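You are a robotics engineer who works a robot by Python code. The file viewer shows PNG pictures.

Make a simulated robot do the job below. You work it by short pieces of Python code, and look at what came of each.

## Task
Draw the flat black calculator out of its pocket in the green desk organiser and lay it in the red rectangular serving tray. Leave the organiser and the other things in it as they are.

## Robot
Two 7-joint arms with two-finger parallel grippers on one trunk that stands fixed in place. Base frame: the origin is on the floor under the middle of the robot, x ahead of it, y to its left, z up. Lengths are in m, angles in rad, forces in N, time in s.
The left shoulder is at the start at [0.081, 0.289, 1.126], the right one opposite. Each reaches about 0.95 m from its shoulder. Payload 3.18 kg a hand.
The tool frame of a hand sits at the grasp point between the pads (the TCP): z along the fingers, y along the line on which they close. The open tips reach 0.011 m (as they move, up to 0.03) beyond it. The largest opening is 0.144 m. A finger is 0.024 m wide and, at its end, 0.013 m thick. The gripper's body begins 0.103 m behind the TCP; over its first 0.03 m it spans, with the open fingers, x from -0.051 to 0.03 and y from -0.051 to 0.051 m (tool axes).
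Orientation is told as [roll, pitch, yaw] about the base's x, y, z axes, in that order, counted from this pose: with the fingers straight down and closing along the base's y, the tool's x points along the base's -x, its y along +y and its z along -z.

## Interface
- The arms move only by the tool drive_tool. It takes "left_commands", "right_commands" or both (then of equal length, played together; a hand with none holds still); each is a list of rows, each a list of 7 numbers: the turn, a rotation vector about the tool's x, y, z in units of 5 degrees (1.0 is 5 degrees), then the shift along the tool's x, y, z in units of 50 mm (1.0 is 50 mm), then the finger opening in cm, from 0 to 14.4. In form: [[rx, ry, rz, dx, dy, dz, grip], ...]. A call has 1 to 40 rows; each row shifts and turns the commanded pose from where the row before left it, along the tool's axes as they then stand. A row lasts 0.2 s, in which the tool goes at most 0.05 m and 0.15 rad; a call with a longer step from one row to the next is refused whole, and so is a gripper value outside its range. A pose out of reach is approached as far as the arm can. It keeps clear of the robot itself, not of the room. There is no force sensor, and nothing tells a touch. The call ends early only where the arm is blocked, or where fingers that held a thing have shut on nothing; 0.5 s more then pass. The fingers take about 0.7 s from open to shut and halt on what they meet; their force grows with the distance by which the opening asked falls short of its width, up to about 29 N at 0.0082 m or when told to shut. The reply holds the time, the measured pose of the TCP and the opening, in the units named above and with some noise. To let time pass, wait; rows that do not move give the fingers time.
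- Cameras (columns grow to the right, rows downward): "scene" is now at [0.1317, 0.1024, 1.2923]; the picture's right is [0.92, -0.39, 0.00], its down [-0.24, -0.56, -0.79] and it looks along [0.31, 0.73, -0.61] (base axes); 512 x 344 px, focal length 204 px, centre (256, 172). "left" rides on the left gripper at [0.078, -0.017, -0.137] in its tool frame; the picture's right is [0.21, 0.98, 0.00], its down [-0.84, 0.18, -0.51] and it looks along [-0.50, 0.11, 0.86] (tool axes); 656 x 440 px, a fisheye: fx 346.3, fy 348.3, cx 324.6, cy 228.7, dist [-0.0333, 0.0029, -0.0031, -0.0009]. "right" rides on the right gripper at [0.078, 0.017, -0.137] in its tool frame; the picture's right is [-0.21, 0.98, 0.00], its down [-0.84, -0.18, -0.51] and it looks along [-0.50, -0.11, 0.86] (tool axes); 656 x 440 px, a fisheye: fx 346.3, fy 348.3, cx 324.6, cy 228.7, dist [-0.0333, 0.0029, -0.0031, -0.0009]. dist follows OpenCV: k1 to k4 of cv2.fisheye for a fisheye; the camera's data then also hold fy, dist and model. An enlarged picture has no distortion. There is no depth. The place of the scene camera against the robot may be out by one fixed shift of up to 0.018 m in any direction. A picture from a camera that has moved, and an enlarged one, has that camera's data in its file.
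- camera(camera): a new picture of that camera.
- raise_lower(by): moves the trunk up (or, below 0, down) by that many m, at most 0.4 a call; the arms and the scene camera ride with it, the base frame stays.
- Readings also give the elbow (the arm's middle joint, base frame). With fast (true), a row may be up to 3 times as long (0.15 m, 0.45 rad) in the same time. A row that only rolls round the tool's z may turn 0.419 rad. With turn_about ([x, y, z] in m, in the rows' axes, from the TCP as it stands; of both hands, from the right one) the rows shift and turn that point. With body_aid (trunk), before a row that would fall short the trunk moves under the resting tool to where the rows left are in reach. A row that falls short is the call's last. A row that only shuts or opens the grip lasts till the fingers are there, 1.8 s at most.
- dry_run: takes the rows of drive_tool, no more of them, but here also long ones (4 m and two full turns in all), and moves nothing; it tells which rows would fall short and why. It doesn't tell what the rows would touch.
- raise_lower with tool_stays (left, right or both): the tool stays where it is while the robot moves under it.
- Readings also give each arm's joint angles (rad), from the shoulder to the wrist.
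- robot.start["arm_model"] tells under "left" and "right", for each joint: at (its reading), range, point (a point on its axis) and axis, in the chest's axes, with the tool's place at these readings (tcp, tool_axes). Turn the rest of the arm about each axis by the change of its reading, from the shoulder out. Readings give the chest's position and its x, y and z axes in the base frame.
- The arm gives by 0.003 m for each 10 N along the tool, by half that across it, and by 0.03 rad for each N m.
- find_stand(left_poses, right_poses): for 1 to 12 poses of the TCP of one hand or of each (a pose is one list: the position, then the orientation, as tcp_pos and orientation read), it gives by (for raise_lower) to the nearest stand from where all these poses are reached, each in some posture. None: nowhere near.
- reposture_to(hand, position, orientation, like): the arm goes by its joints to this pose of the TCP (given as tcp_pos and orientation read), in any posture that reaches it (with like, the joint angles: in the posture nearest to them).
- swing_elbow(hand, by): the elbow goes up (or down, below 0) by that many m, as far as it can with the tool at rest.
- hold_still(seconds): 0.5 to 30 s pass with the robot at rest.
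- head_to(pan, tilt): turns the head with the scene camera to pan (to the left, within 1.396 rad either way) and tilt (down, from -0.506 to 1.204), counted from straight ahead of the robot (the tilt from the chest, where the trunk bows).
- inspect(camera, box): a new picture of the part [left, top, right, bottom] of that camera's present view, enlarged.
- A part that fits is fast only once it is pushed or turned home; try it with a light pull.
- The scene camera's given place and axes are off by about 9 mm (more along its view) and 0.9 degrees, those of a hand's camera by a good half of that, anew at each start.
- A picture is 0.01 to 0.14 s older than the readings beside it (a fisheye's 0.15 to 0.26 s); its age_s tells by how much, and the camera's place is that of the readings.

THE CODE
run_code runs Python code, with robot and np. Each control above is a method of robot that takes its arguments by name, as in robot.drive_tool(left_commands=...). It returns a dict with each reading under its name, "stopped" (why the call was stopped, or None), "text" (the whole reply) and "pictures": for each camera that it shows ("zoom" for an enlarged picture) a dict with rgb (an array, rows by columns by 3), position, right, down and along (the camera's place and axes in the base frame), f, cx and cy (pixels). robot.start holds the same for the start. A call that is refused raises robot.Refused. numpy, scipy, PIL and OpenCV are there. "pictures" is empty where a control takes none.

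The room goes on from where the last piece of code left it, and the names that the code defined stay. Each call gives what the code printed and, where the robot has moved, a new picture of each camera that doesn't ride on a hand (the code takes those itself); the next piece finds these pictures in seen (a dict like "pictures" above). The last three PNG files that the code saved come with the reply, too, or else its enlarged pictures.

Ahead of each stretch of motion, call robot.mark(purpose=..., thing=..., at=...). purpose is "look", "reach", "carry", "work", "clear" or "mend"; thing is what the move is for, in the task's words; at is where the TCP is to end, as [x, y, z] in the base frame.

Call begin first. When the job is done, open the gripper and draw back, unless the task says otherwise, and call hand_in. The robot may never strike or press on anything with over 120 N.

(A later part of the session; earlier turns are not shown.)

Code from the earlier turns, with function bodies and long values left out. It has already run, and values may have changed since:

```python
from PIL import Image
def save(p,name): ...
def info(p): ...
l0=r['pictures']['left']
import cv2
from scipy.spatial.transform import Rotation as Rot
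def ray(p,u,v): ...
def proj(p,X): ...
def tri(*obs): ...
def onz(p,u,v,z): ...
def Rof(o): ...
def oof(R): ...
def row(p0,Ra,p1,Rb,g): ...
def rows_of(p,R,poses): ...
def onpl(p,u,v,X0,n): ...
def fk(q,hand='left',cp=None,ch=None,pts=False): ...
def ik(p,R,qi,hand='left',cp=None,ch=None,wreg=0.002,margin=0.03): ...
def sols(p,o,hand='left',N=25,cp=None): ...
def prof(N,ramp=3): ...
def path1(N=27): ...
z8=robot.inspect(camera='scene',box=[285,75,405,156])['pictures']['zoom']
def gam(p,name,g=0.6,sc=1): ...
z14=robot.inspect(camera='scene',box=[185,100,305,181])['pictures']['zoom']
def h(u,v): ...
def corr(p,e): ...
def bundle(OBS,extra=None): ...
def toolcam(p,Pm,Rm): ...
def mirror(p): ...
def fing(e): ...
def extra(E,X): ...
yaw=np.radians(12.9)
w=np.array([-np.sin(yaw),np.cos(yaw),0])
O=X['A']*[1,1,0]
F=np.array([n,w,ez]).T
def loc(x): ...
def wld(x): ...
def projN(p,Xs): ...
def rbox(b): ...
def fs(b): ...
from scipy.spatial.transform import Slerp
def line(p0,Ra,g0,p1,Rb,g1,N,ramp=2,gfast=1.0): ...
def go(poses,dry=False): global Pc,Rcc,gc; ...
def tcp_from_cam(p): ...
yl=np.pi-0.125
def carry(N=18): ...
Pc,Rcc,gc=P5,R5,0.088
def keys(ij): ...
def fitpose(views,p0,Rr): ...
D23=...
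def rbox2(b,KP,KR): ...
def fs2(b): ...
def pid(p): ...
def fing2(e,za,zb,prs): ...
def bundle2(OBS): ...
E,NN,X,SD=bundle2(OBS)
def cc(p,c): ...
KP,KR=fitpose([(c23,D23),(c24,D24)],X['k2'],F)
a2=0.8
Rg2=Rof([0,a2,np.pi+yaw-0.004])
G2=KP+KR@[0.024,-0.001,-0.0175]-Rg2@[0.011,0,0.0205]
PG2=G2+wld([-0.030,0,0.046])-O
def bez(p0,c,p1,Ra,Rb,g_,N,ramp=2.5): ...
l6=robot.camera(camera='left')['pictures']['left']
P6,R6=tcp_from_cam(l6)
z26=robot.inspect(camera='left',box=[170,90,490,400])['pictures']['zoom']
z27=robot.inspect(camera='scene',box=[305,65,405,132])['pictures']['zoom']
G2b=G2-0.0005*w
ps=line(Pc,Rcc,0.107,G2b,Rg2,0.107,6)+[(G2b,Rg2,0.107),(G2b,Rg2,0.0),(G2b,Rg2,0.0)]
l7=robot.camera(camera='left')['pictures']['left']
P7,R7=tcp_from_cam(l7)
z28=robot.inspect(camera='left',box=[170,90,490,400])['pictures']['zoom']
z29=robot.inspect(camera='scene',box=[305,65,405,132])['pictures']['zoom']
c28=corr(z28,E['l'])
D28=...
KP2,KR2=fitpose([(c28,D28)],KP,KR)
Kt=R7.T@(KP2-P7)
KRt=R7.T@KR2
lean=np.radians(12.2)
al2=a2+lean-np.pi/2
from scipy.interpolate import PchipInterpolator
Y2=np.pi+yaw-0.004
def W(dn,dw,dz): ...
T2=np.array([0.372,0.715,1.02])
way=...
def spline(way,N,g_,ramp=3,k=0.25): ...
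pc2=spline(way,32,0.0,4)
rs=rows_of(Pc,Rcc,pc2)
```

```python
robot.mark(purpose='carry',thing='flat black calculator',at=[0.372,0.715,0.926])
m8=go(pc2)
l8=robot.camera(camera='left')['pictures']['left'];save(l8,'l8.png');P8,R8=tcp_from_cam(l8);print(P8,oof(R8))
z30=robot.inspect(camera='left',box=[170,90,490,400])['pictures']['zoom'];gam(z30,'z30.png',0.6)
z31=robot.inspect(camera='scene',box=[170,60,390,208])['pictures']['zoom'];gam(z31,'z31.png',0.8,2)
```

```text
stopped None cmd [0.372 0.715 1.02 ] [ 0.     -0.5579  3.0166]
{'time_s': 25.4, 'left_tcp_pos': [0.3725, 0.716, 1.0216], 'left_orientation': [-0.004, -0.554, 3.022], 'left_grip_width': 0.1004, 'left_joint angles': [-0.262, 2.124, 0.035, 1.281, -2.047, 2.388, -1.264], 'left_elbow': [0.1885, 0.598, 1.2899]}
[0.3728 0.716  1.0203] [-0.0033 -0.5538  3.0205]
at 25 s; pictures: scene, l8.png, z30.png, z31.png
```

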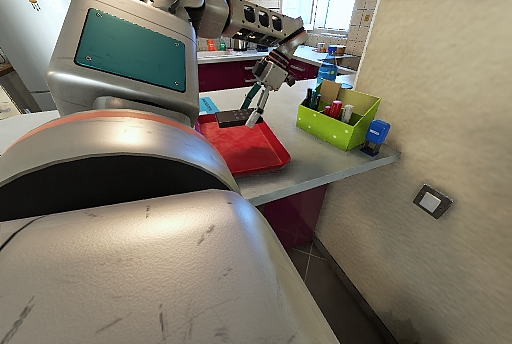

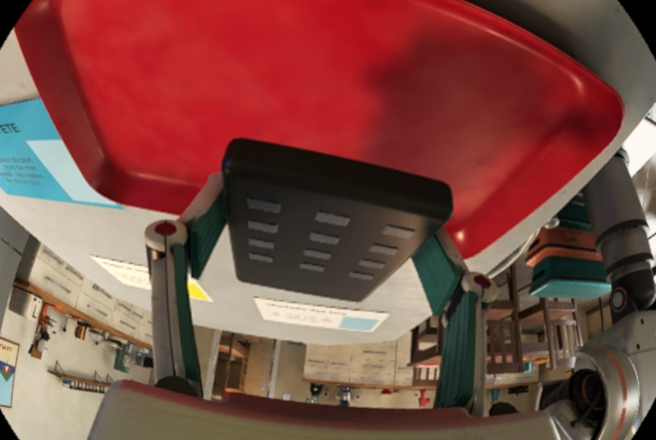

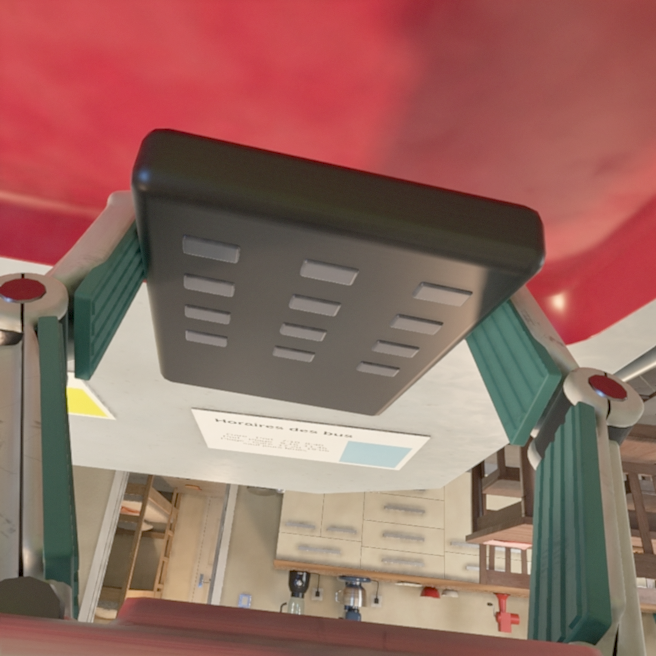

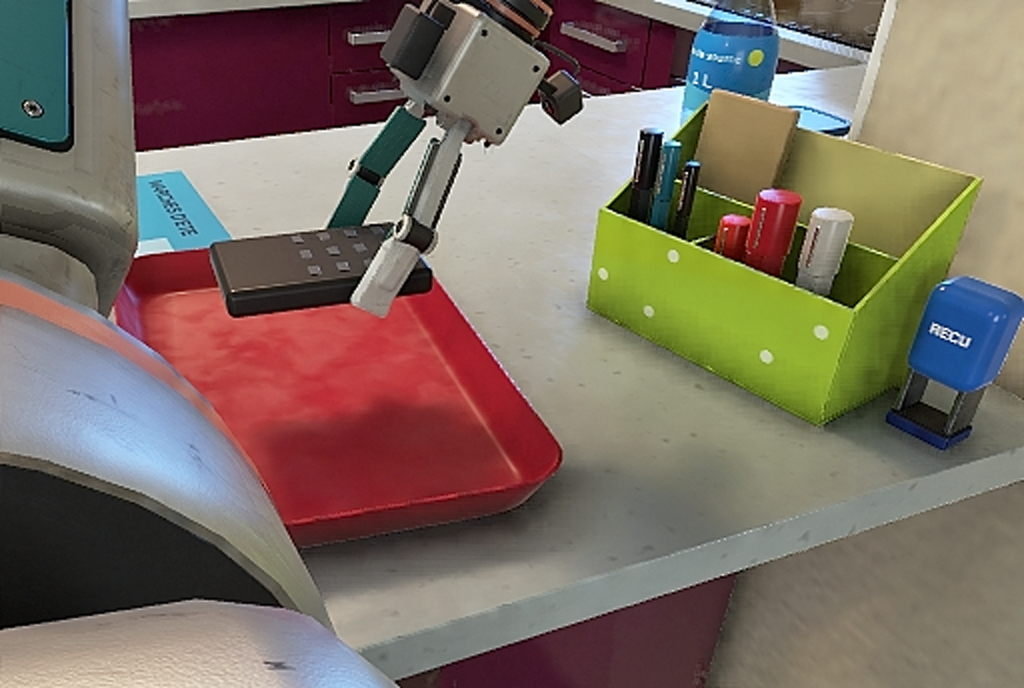

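```python
cl8=corr(l8,E['l']);c14=corr(z14,E['s']);cl0=cc(l0,'l');c31=corr(z31,E['s'])
for zz in (0.932,0.937):
    print(zz,'l8 left rim',[onz(cl8,*uv,zz)[:2] for uv in[(125,205),(170,214),(530,216),(590,160)]],'far',[onz(cl8,*uv,zz)[:2] for uv in[(22,50),(70,155)]],'near',[onz(cl8,*uv,zz)[:2] for uv in[(490,13),(570,58)]])
    print(' scene near',[onz(c14,*h(*uv),zz)[:2] for uv in[(400,620),(840,544)]],'far',[onz(c14,*h(*uv),zz)[:2] for uv in[(200,121),(520,86)]],'right',[onz(c14,*h(*uv),zz)[:2] for uv in[(640,130),(880,450)]])
print('floor right edge',[onz(c14,*h(*uv),0.903)[:2] for uv in[(600,205),(790,500)]],'left',onz(c14,*h(150,250),0.903))
print('calc corners',[P8+R8@(Kt+KRt@[0.02,y,z_]) for y in(-.05,.05) for z_ in(-.123,.022)])
print('finger tips scene',[onpl(c31,*h(*uv),P8+R8[:,1]*0.063,R8[:,1]) for uv in[(386,317),(353,304)]])
def projG(p,Xs):
    d=Xs-p['position'];c=np.stack([d@p['right'],d@p['down'],d@p['along']],-1)
    if p.get('model')=='fisheye':
        r=np.hypot(c[...,0],c[...,1]);th=np.arctan2(r,c[...,2]);k=p['dist'];td=th*(1+k[0]*th**2+k[1]*th**4+k[2]*th**6+k[3]*th**8)
        return p['cx']+p['f']*td*c[...,0]/r,p['cy']+p['fy']*td*c[...,1]/r
    return p['cx']+p['f']*c[...,0]/c[...,2],p['cy']+p['f']*c[...,1]/c[...,2]
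def ortho(p,zz,xr,yr,ch):
    xs,ys=np.meshgrid(np.arange(*xr,0.001),np.arange(*yr,0.001));u,v=projG(p,np.stack([xs,ys,xs*0+zz],-1))
    im=cv2.remap(cv2.GaussianBlur(p['rgb'].astype(np.float32),(0,0),0.8),u.astype(np.float32),v.astype(np.float32),cv2.INTER_LINEAR)@np.array(ch,np.float32)
    return cv2.GaussianBlur(im,(0,0),2)-cv2.GaussianBlur(im,(0,0),9)
z32=robot.inspect(camera='left',box=[0,80,140,220])['pictures']['zoom'];c32=corr(z32,E['l'])
z33=robot.inspect(camera='left',box=[70,0,300,150])['pictures']['zoom'];c33=corr(z33,E['l'])
for nm,pa,pb,xr,yr in[('floor',c33,c14,(0.29,0.42),(0.75,0.86)),('floor l8',cl8,c14,(0.31,0.42),(0.72,0.87)),('floor l0',c33,cl0,(0.29,0.42),(0.75,0.86)),('flyer',c32,c14,(0.22,0.36),(1.07,1.18))]:
    zs=np.arange(0.885,0.92,0.001);sc=[np.corrcoef(ortho(pa,zz,xr,yr,[1,1,1]).ravel(),ortho(pb,zz,xr,yr,[1,1,1]).ravel())[0,1] for zz in zs];print(nm,zs[np.argmax(sc)],max(sc))
```

```text
0.932 l8 left rim [array([0.2096, 0.9498]), array([0.2015, 0.8901]), array([0.2851, 0.5274]), array([0.3747, 0.5195])] far [array([0.4351, 0.96  ]), array([0.3008, 0.9802])] near [array([0.4561, 0.6481]), array([0.448 , 0.5908])]
 scene near [array([0.2488, 0.5338]), array([0.4036, 0.5153])] far [array([0.2798, 0.9673]), array([0.4491, 0.949 ])] right [array([0.485 , 0.8707]), array([0.447 , 0.5623])]
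0.937 l8 left rim [array([0.219 , 0.9427]), array([0.2111, 0.8848]), array([0.2922, 0.5332]), array([0.379 , 0.5255])] far [array([0.4376, 0.9525]), array([0.3074, 0.9722])] near [array([0.458 , 0.6502]), array([0.4501, 0.5947])]
 scene near [array([0.2472, 0.5277]), array([0.3999, 0.5095])] far [array([0.2777, 0.9551]), array([0.4447, 0.9371])] right [array([0.4801, 0.8598]), array([0.4426, 0.5558])]
floor right edge [array([0.456 , 0.8543]), array([0.4217, 0.5824])] left [0.2342 0.8914 0.903 ]
calc corners [array([0.2606, 0.6798, 1.0004]), array([0.4044, 0.6612, 1.0027]), array([0.2735, 0.7789, 0.9996]), array([0.4173, 0.7603, 1.0019])]
finger tips scene [array([0.3624, 0.6539, 0.9924]), array([0.3394, 0.6567, 1.005 ])]
floor 0.898 0.16264511249809094
floor l8 0.898 0.7021797207197727
floor l0 0.918 0.23695894120567454
flyer 0.9 0.043794280677392904
at 25 s; pictures: 089_zoom.png, 090_zoom.png
```

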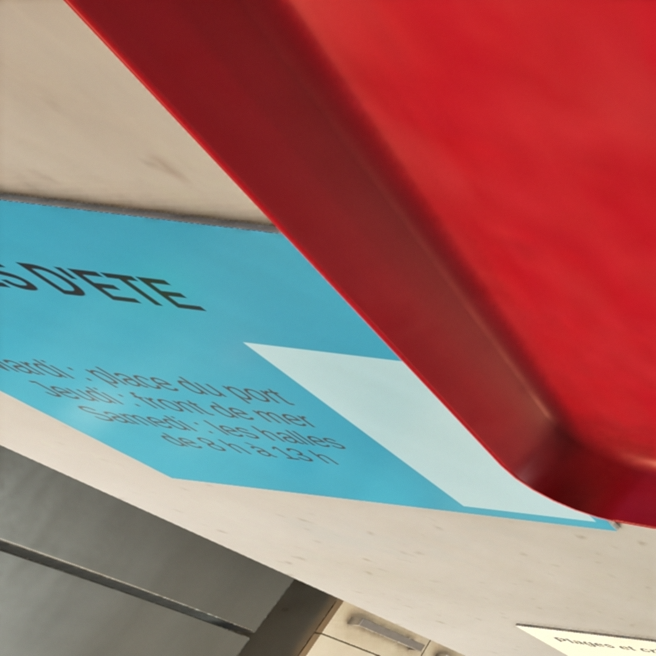

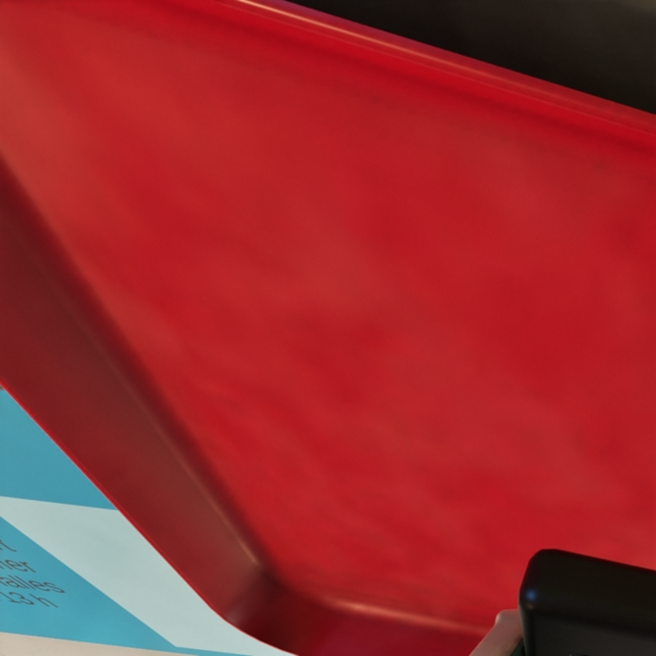

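```python
print(tri((c32,244,342),(c14,*h(179,97))))
T3=np.array([0.366,0.716,0.924]);Rl=Rof([0,-0.522,yl])
robot.mark(purpose='carry',thing='flat black calculator',at=[float(x) for x in T3])
sl=Slerp([0,1],Rot.from_matrix([Rcc,Rl]))
m9=go([(Pc+(T3-Pc)*s,sl(s).as_matrix(),0.0) for s in(0.08,0.25,0.46,0.66,0.81,0.91,0.965,1.0)])
l9=robot.camera(camera='left')['pictures']['left'];save(l9,'l9.png');P9,R9=tcp_from_cam(l9);print(P9,oof(R9))
z34=robot.inspect(camera='left',box=[170,90,490,400])['pictures']['zoom'];gam(z34,'z34.png',0.6)
z35=robot.inspect(camera='scene',box=[200,115,290,176])['pictures']['zoom'];gam(z35,'z35.png',0.8,2)
cl9=corr(l9,E['l'])
for nm,pa,pb,xr,yr in[('floor l9-scene',cl9,c14,(0.33,0.42),(0.80,0.87)),('floor l9-l8',cl9,cl8,(0.33,0.42),(0.80,0.87))]:
    zs=np.arange(0.885,0.92,0.001);sc=[np.corrcoef(ortho(pa,zz,xr,yr,[1,1,1]).ravel(),ortho(pb,zz,xr,yr,[1,1,1]).ravel())[0,1] for zz in zs];print(nm,zs[np.argmax(sc)],max(sc))
```

```text
(array([0.2908, 1.0993, 0.8986]), array([0.0042, 0.0042]))
stopped None cmd [0.366 0.716 0.924] [ 0.     -0.522   3.0166]
{'time_s': 27.2, 'left_tcp_pos': [0.3653, 0.717, 0.9311], 'left_orientation': [-0.001, -0.525, 3.015], 'left_grip_width': 0.1004, 'left_joint angles': [-0.361, 1.95, 0.141, 1.361, -2.084, 2.229, -1.066], 'left_elbow': [0.1715, 0.6232, 1.232]}
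[0.3661 0.7162 0.9296] [-0.0005 -0.5235  3.0154]
floor l9-scene 0.9 0.5498560029100564
floor l9-l8 0.903 0.826082001230262
at 27 s; pictures: scene, l9.png, z34.png, z35.png
```

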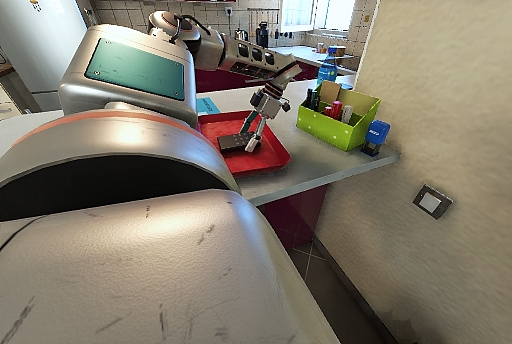

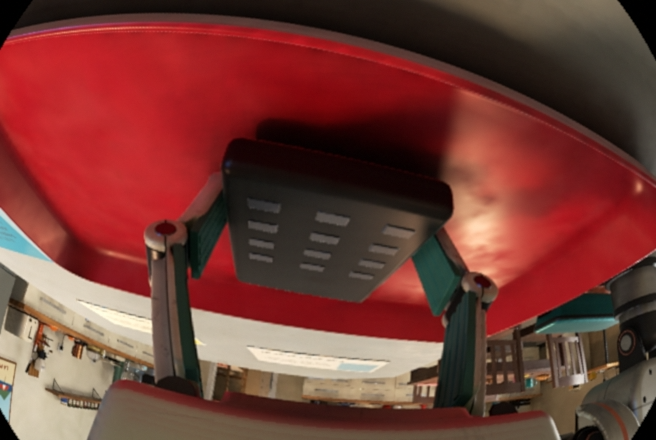

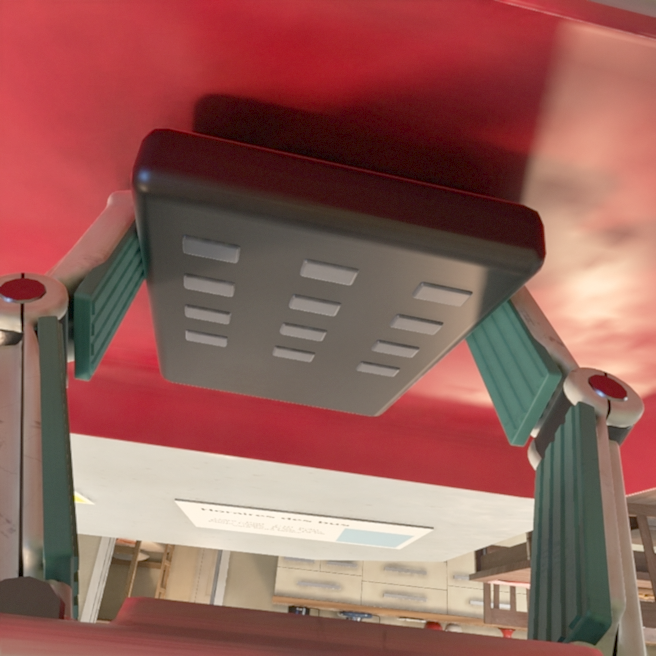

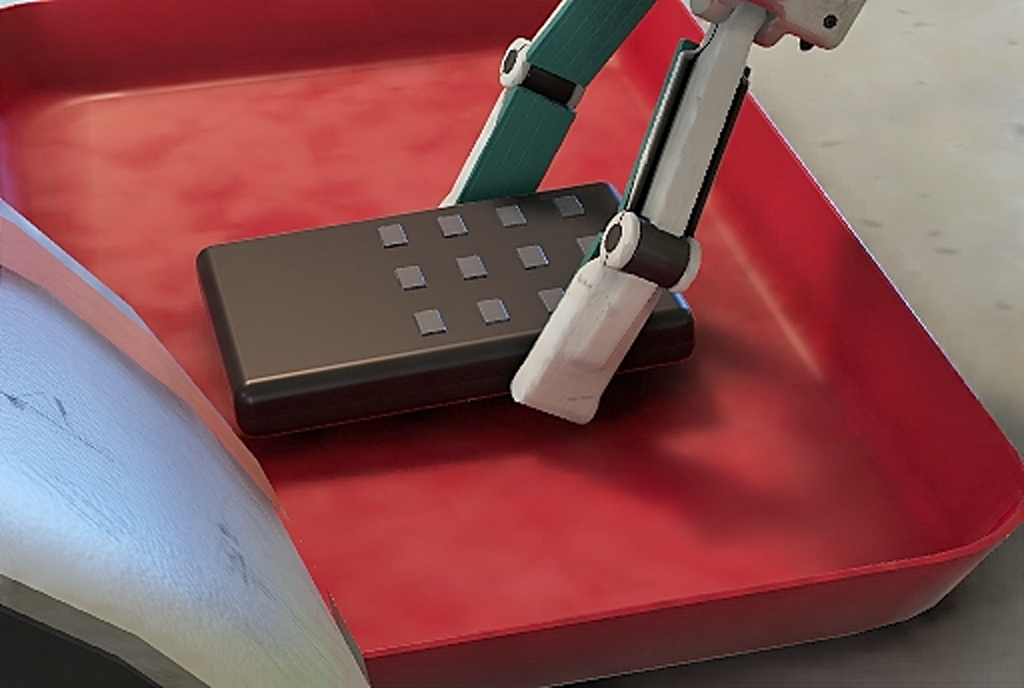

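```python
T4=T3+[0,0,0.005];U=T4+[0.0,-0.005,0.14]
robot.mark(purpose='clear',thing='flat black calculator',at=[float(x) for x in U])
m10=go([(T4,Rl,0.118),(T4,Rl,0.125)]+line(T4,Rl,0.125,U,Rl,0.125,7,ramp=3))
l10=robot.camera(camera='left')['pictures']['left'];save(l10,'l10.png')
z36=robot.inspect(camera='scene',box=[170,60,400,215])['pictures']['zoom'];gam(z36,'z36.png',0.8,2)
z37=robot.inspect(camera='scene',box=[285,75,405,156])['pictures']['zoom']
z38=robot.inspect(camera='scene',box=[185,100,305,181])['pictures']['zoom']
Image.fromarray(np.vstack([np.hstack([z8['rgb'],z37['rgb']]),np.hstack([z14['rgb'],z38['rgb']])])).save('cmp.png')
```

```text
stopped None cmd [0.366 0.711 1.069] [ 0.     -0.522   3.0166]
{'time_s': 29.7, 'left_tcp_pos': [0.3657, 0.7108, 1.0714], 'left_orientation': [-0.001, -0.522, 3.014], 'left_grip_width': 0.1252, 'left_joint angles': [-0.15, 2.187, -0.03, 1.276, -2.049, 2.463, -1.363], 'left_elbow': [0.1734, 0.588, 1.3198]}
at 30 s; pictures: scene, l10.png, z36.png, cmp.png
```

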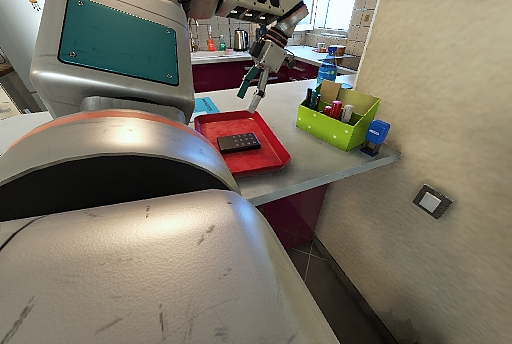

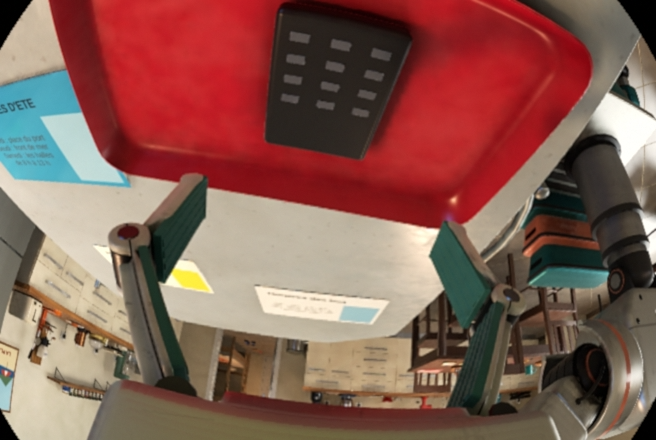

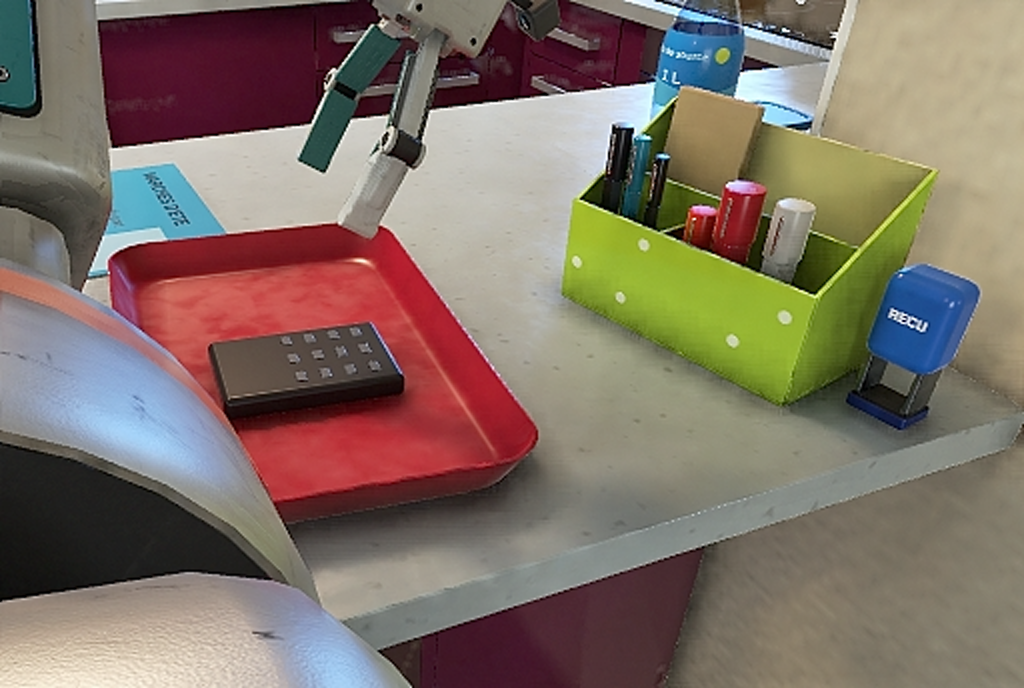

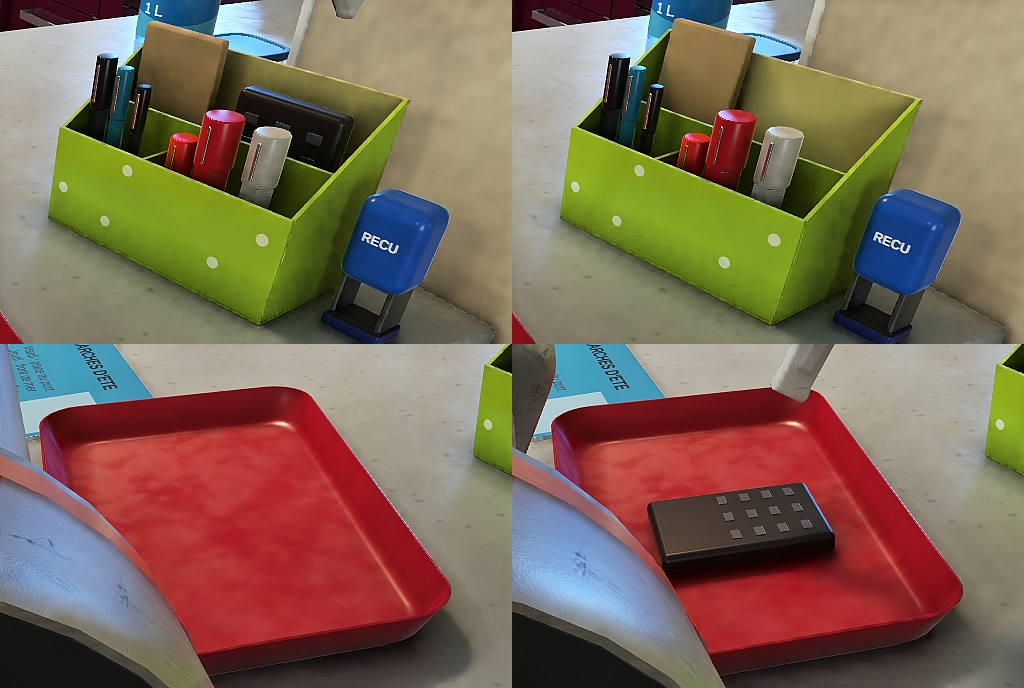

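Request:
hand_in()

```text
Handed in.
```

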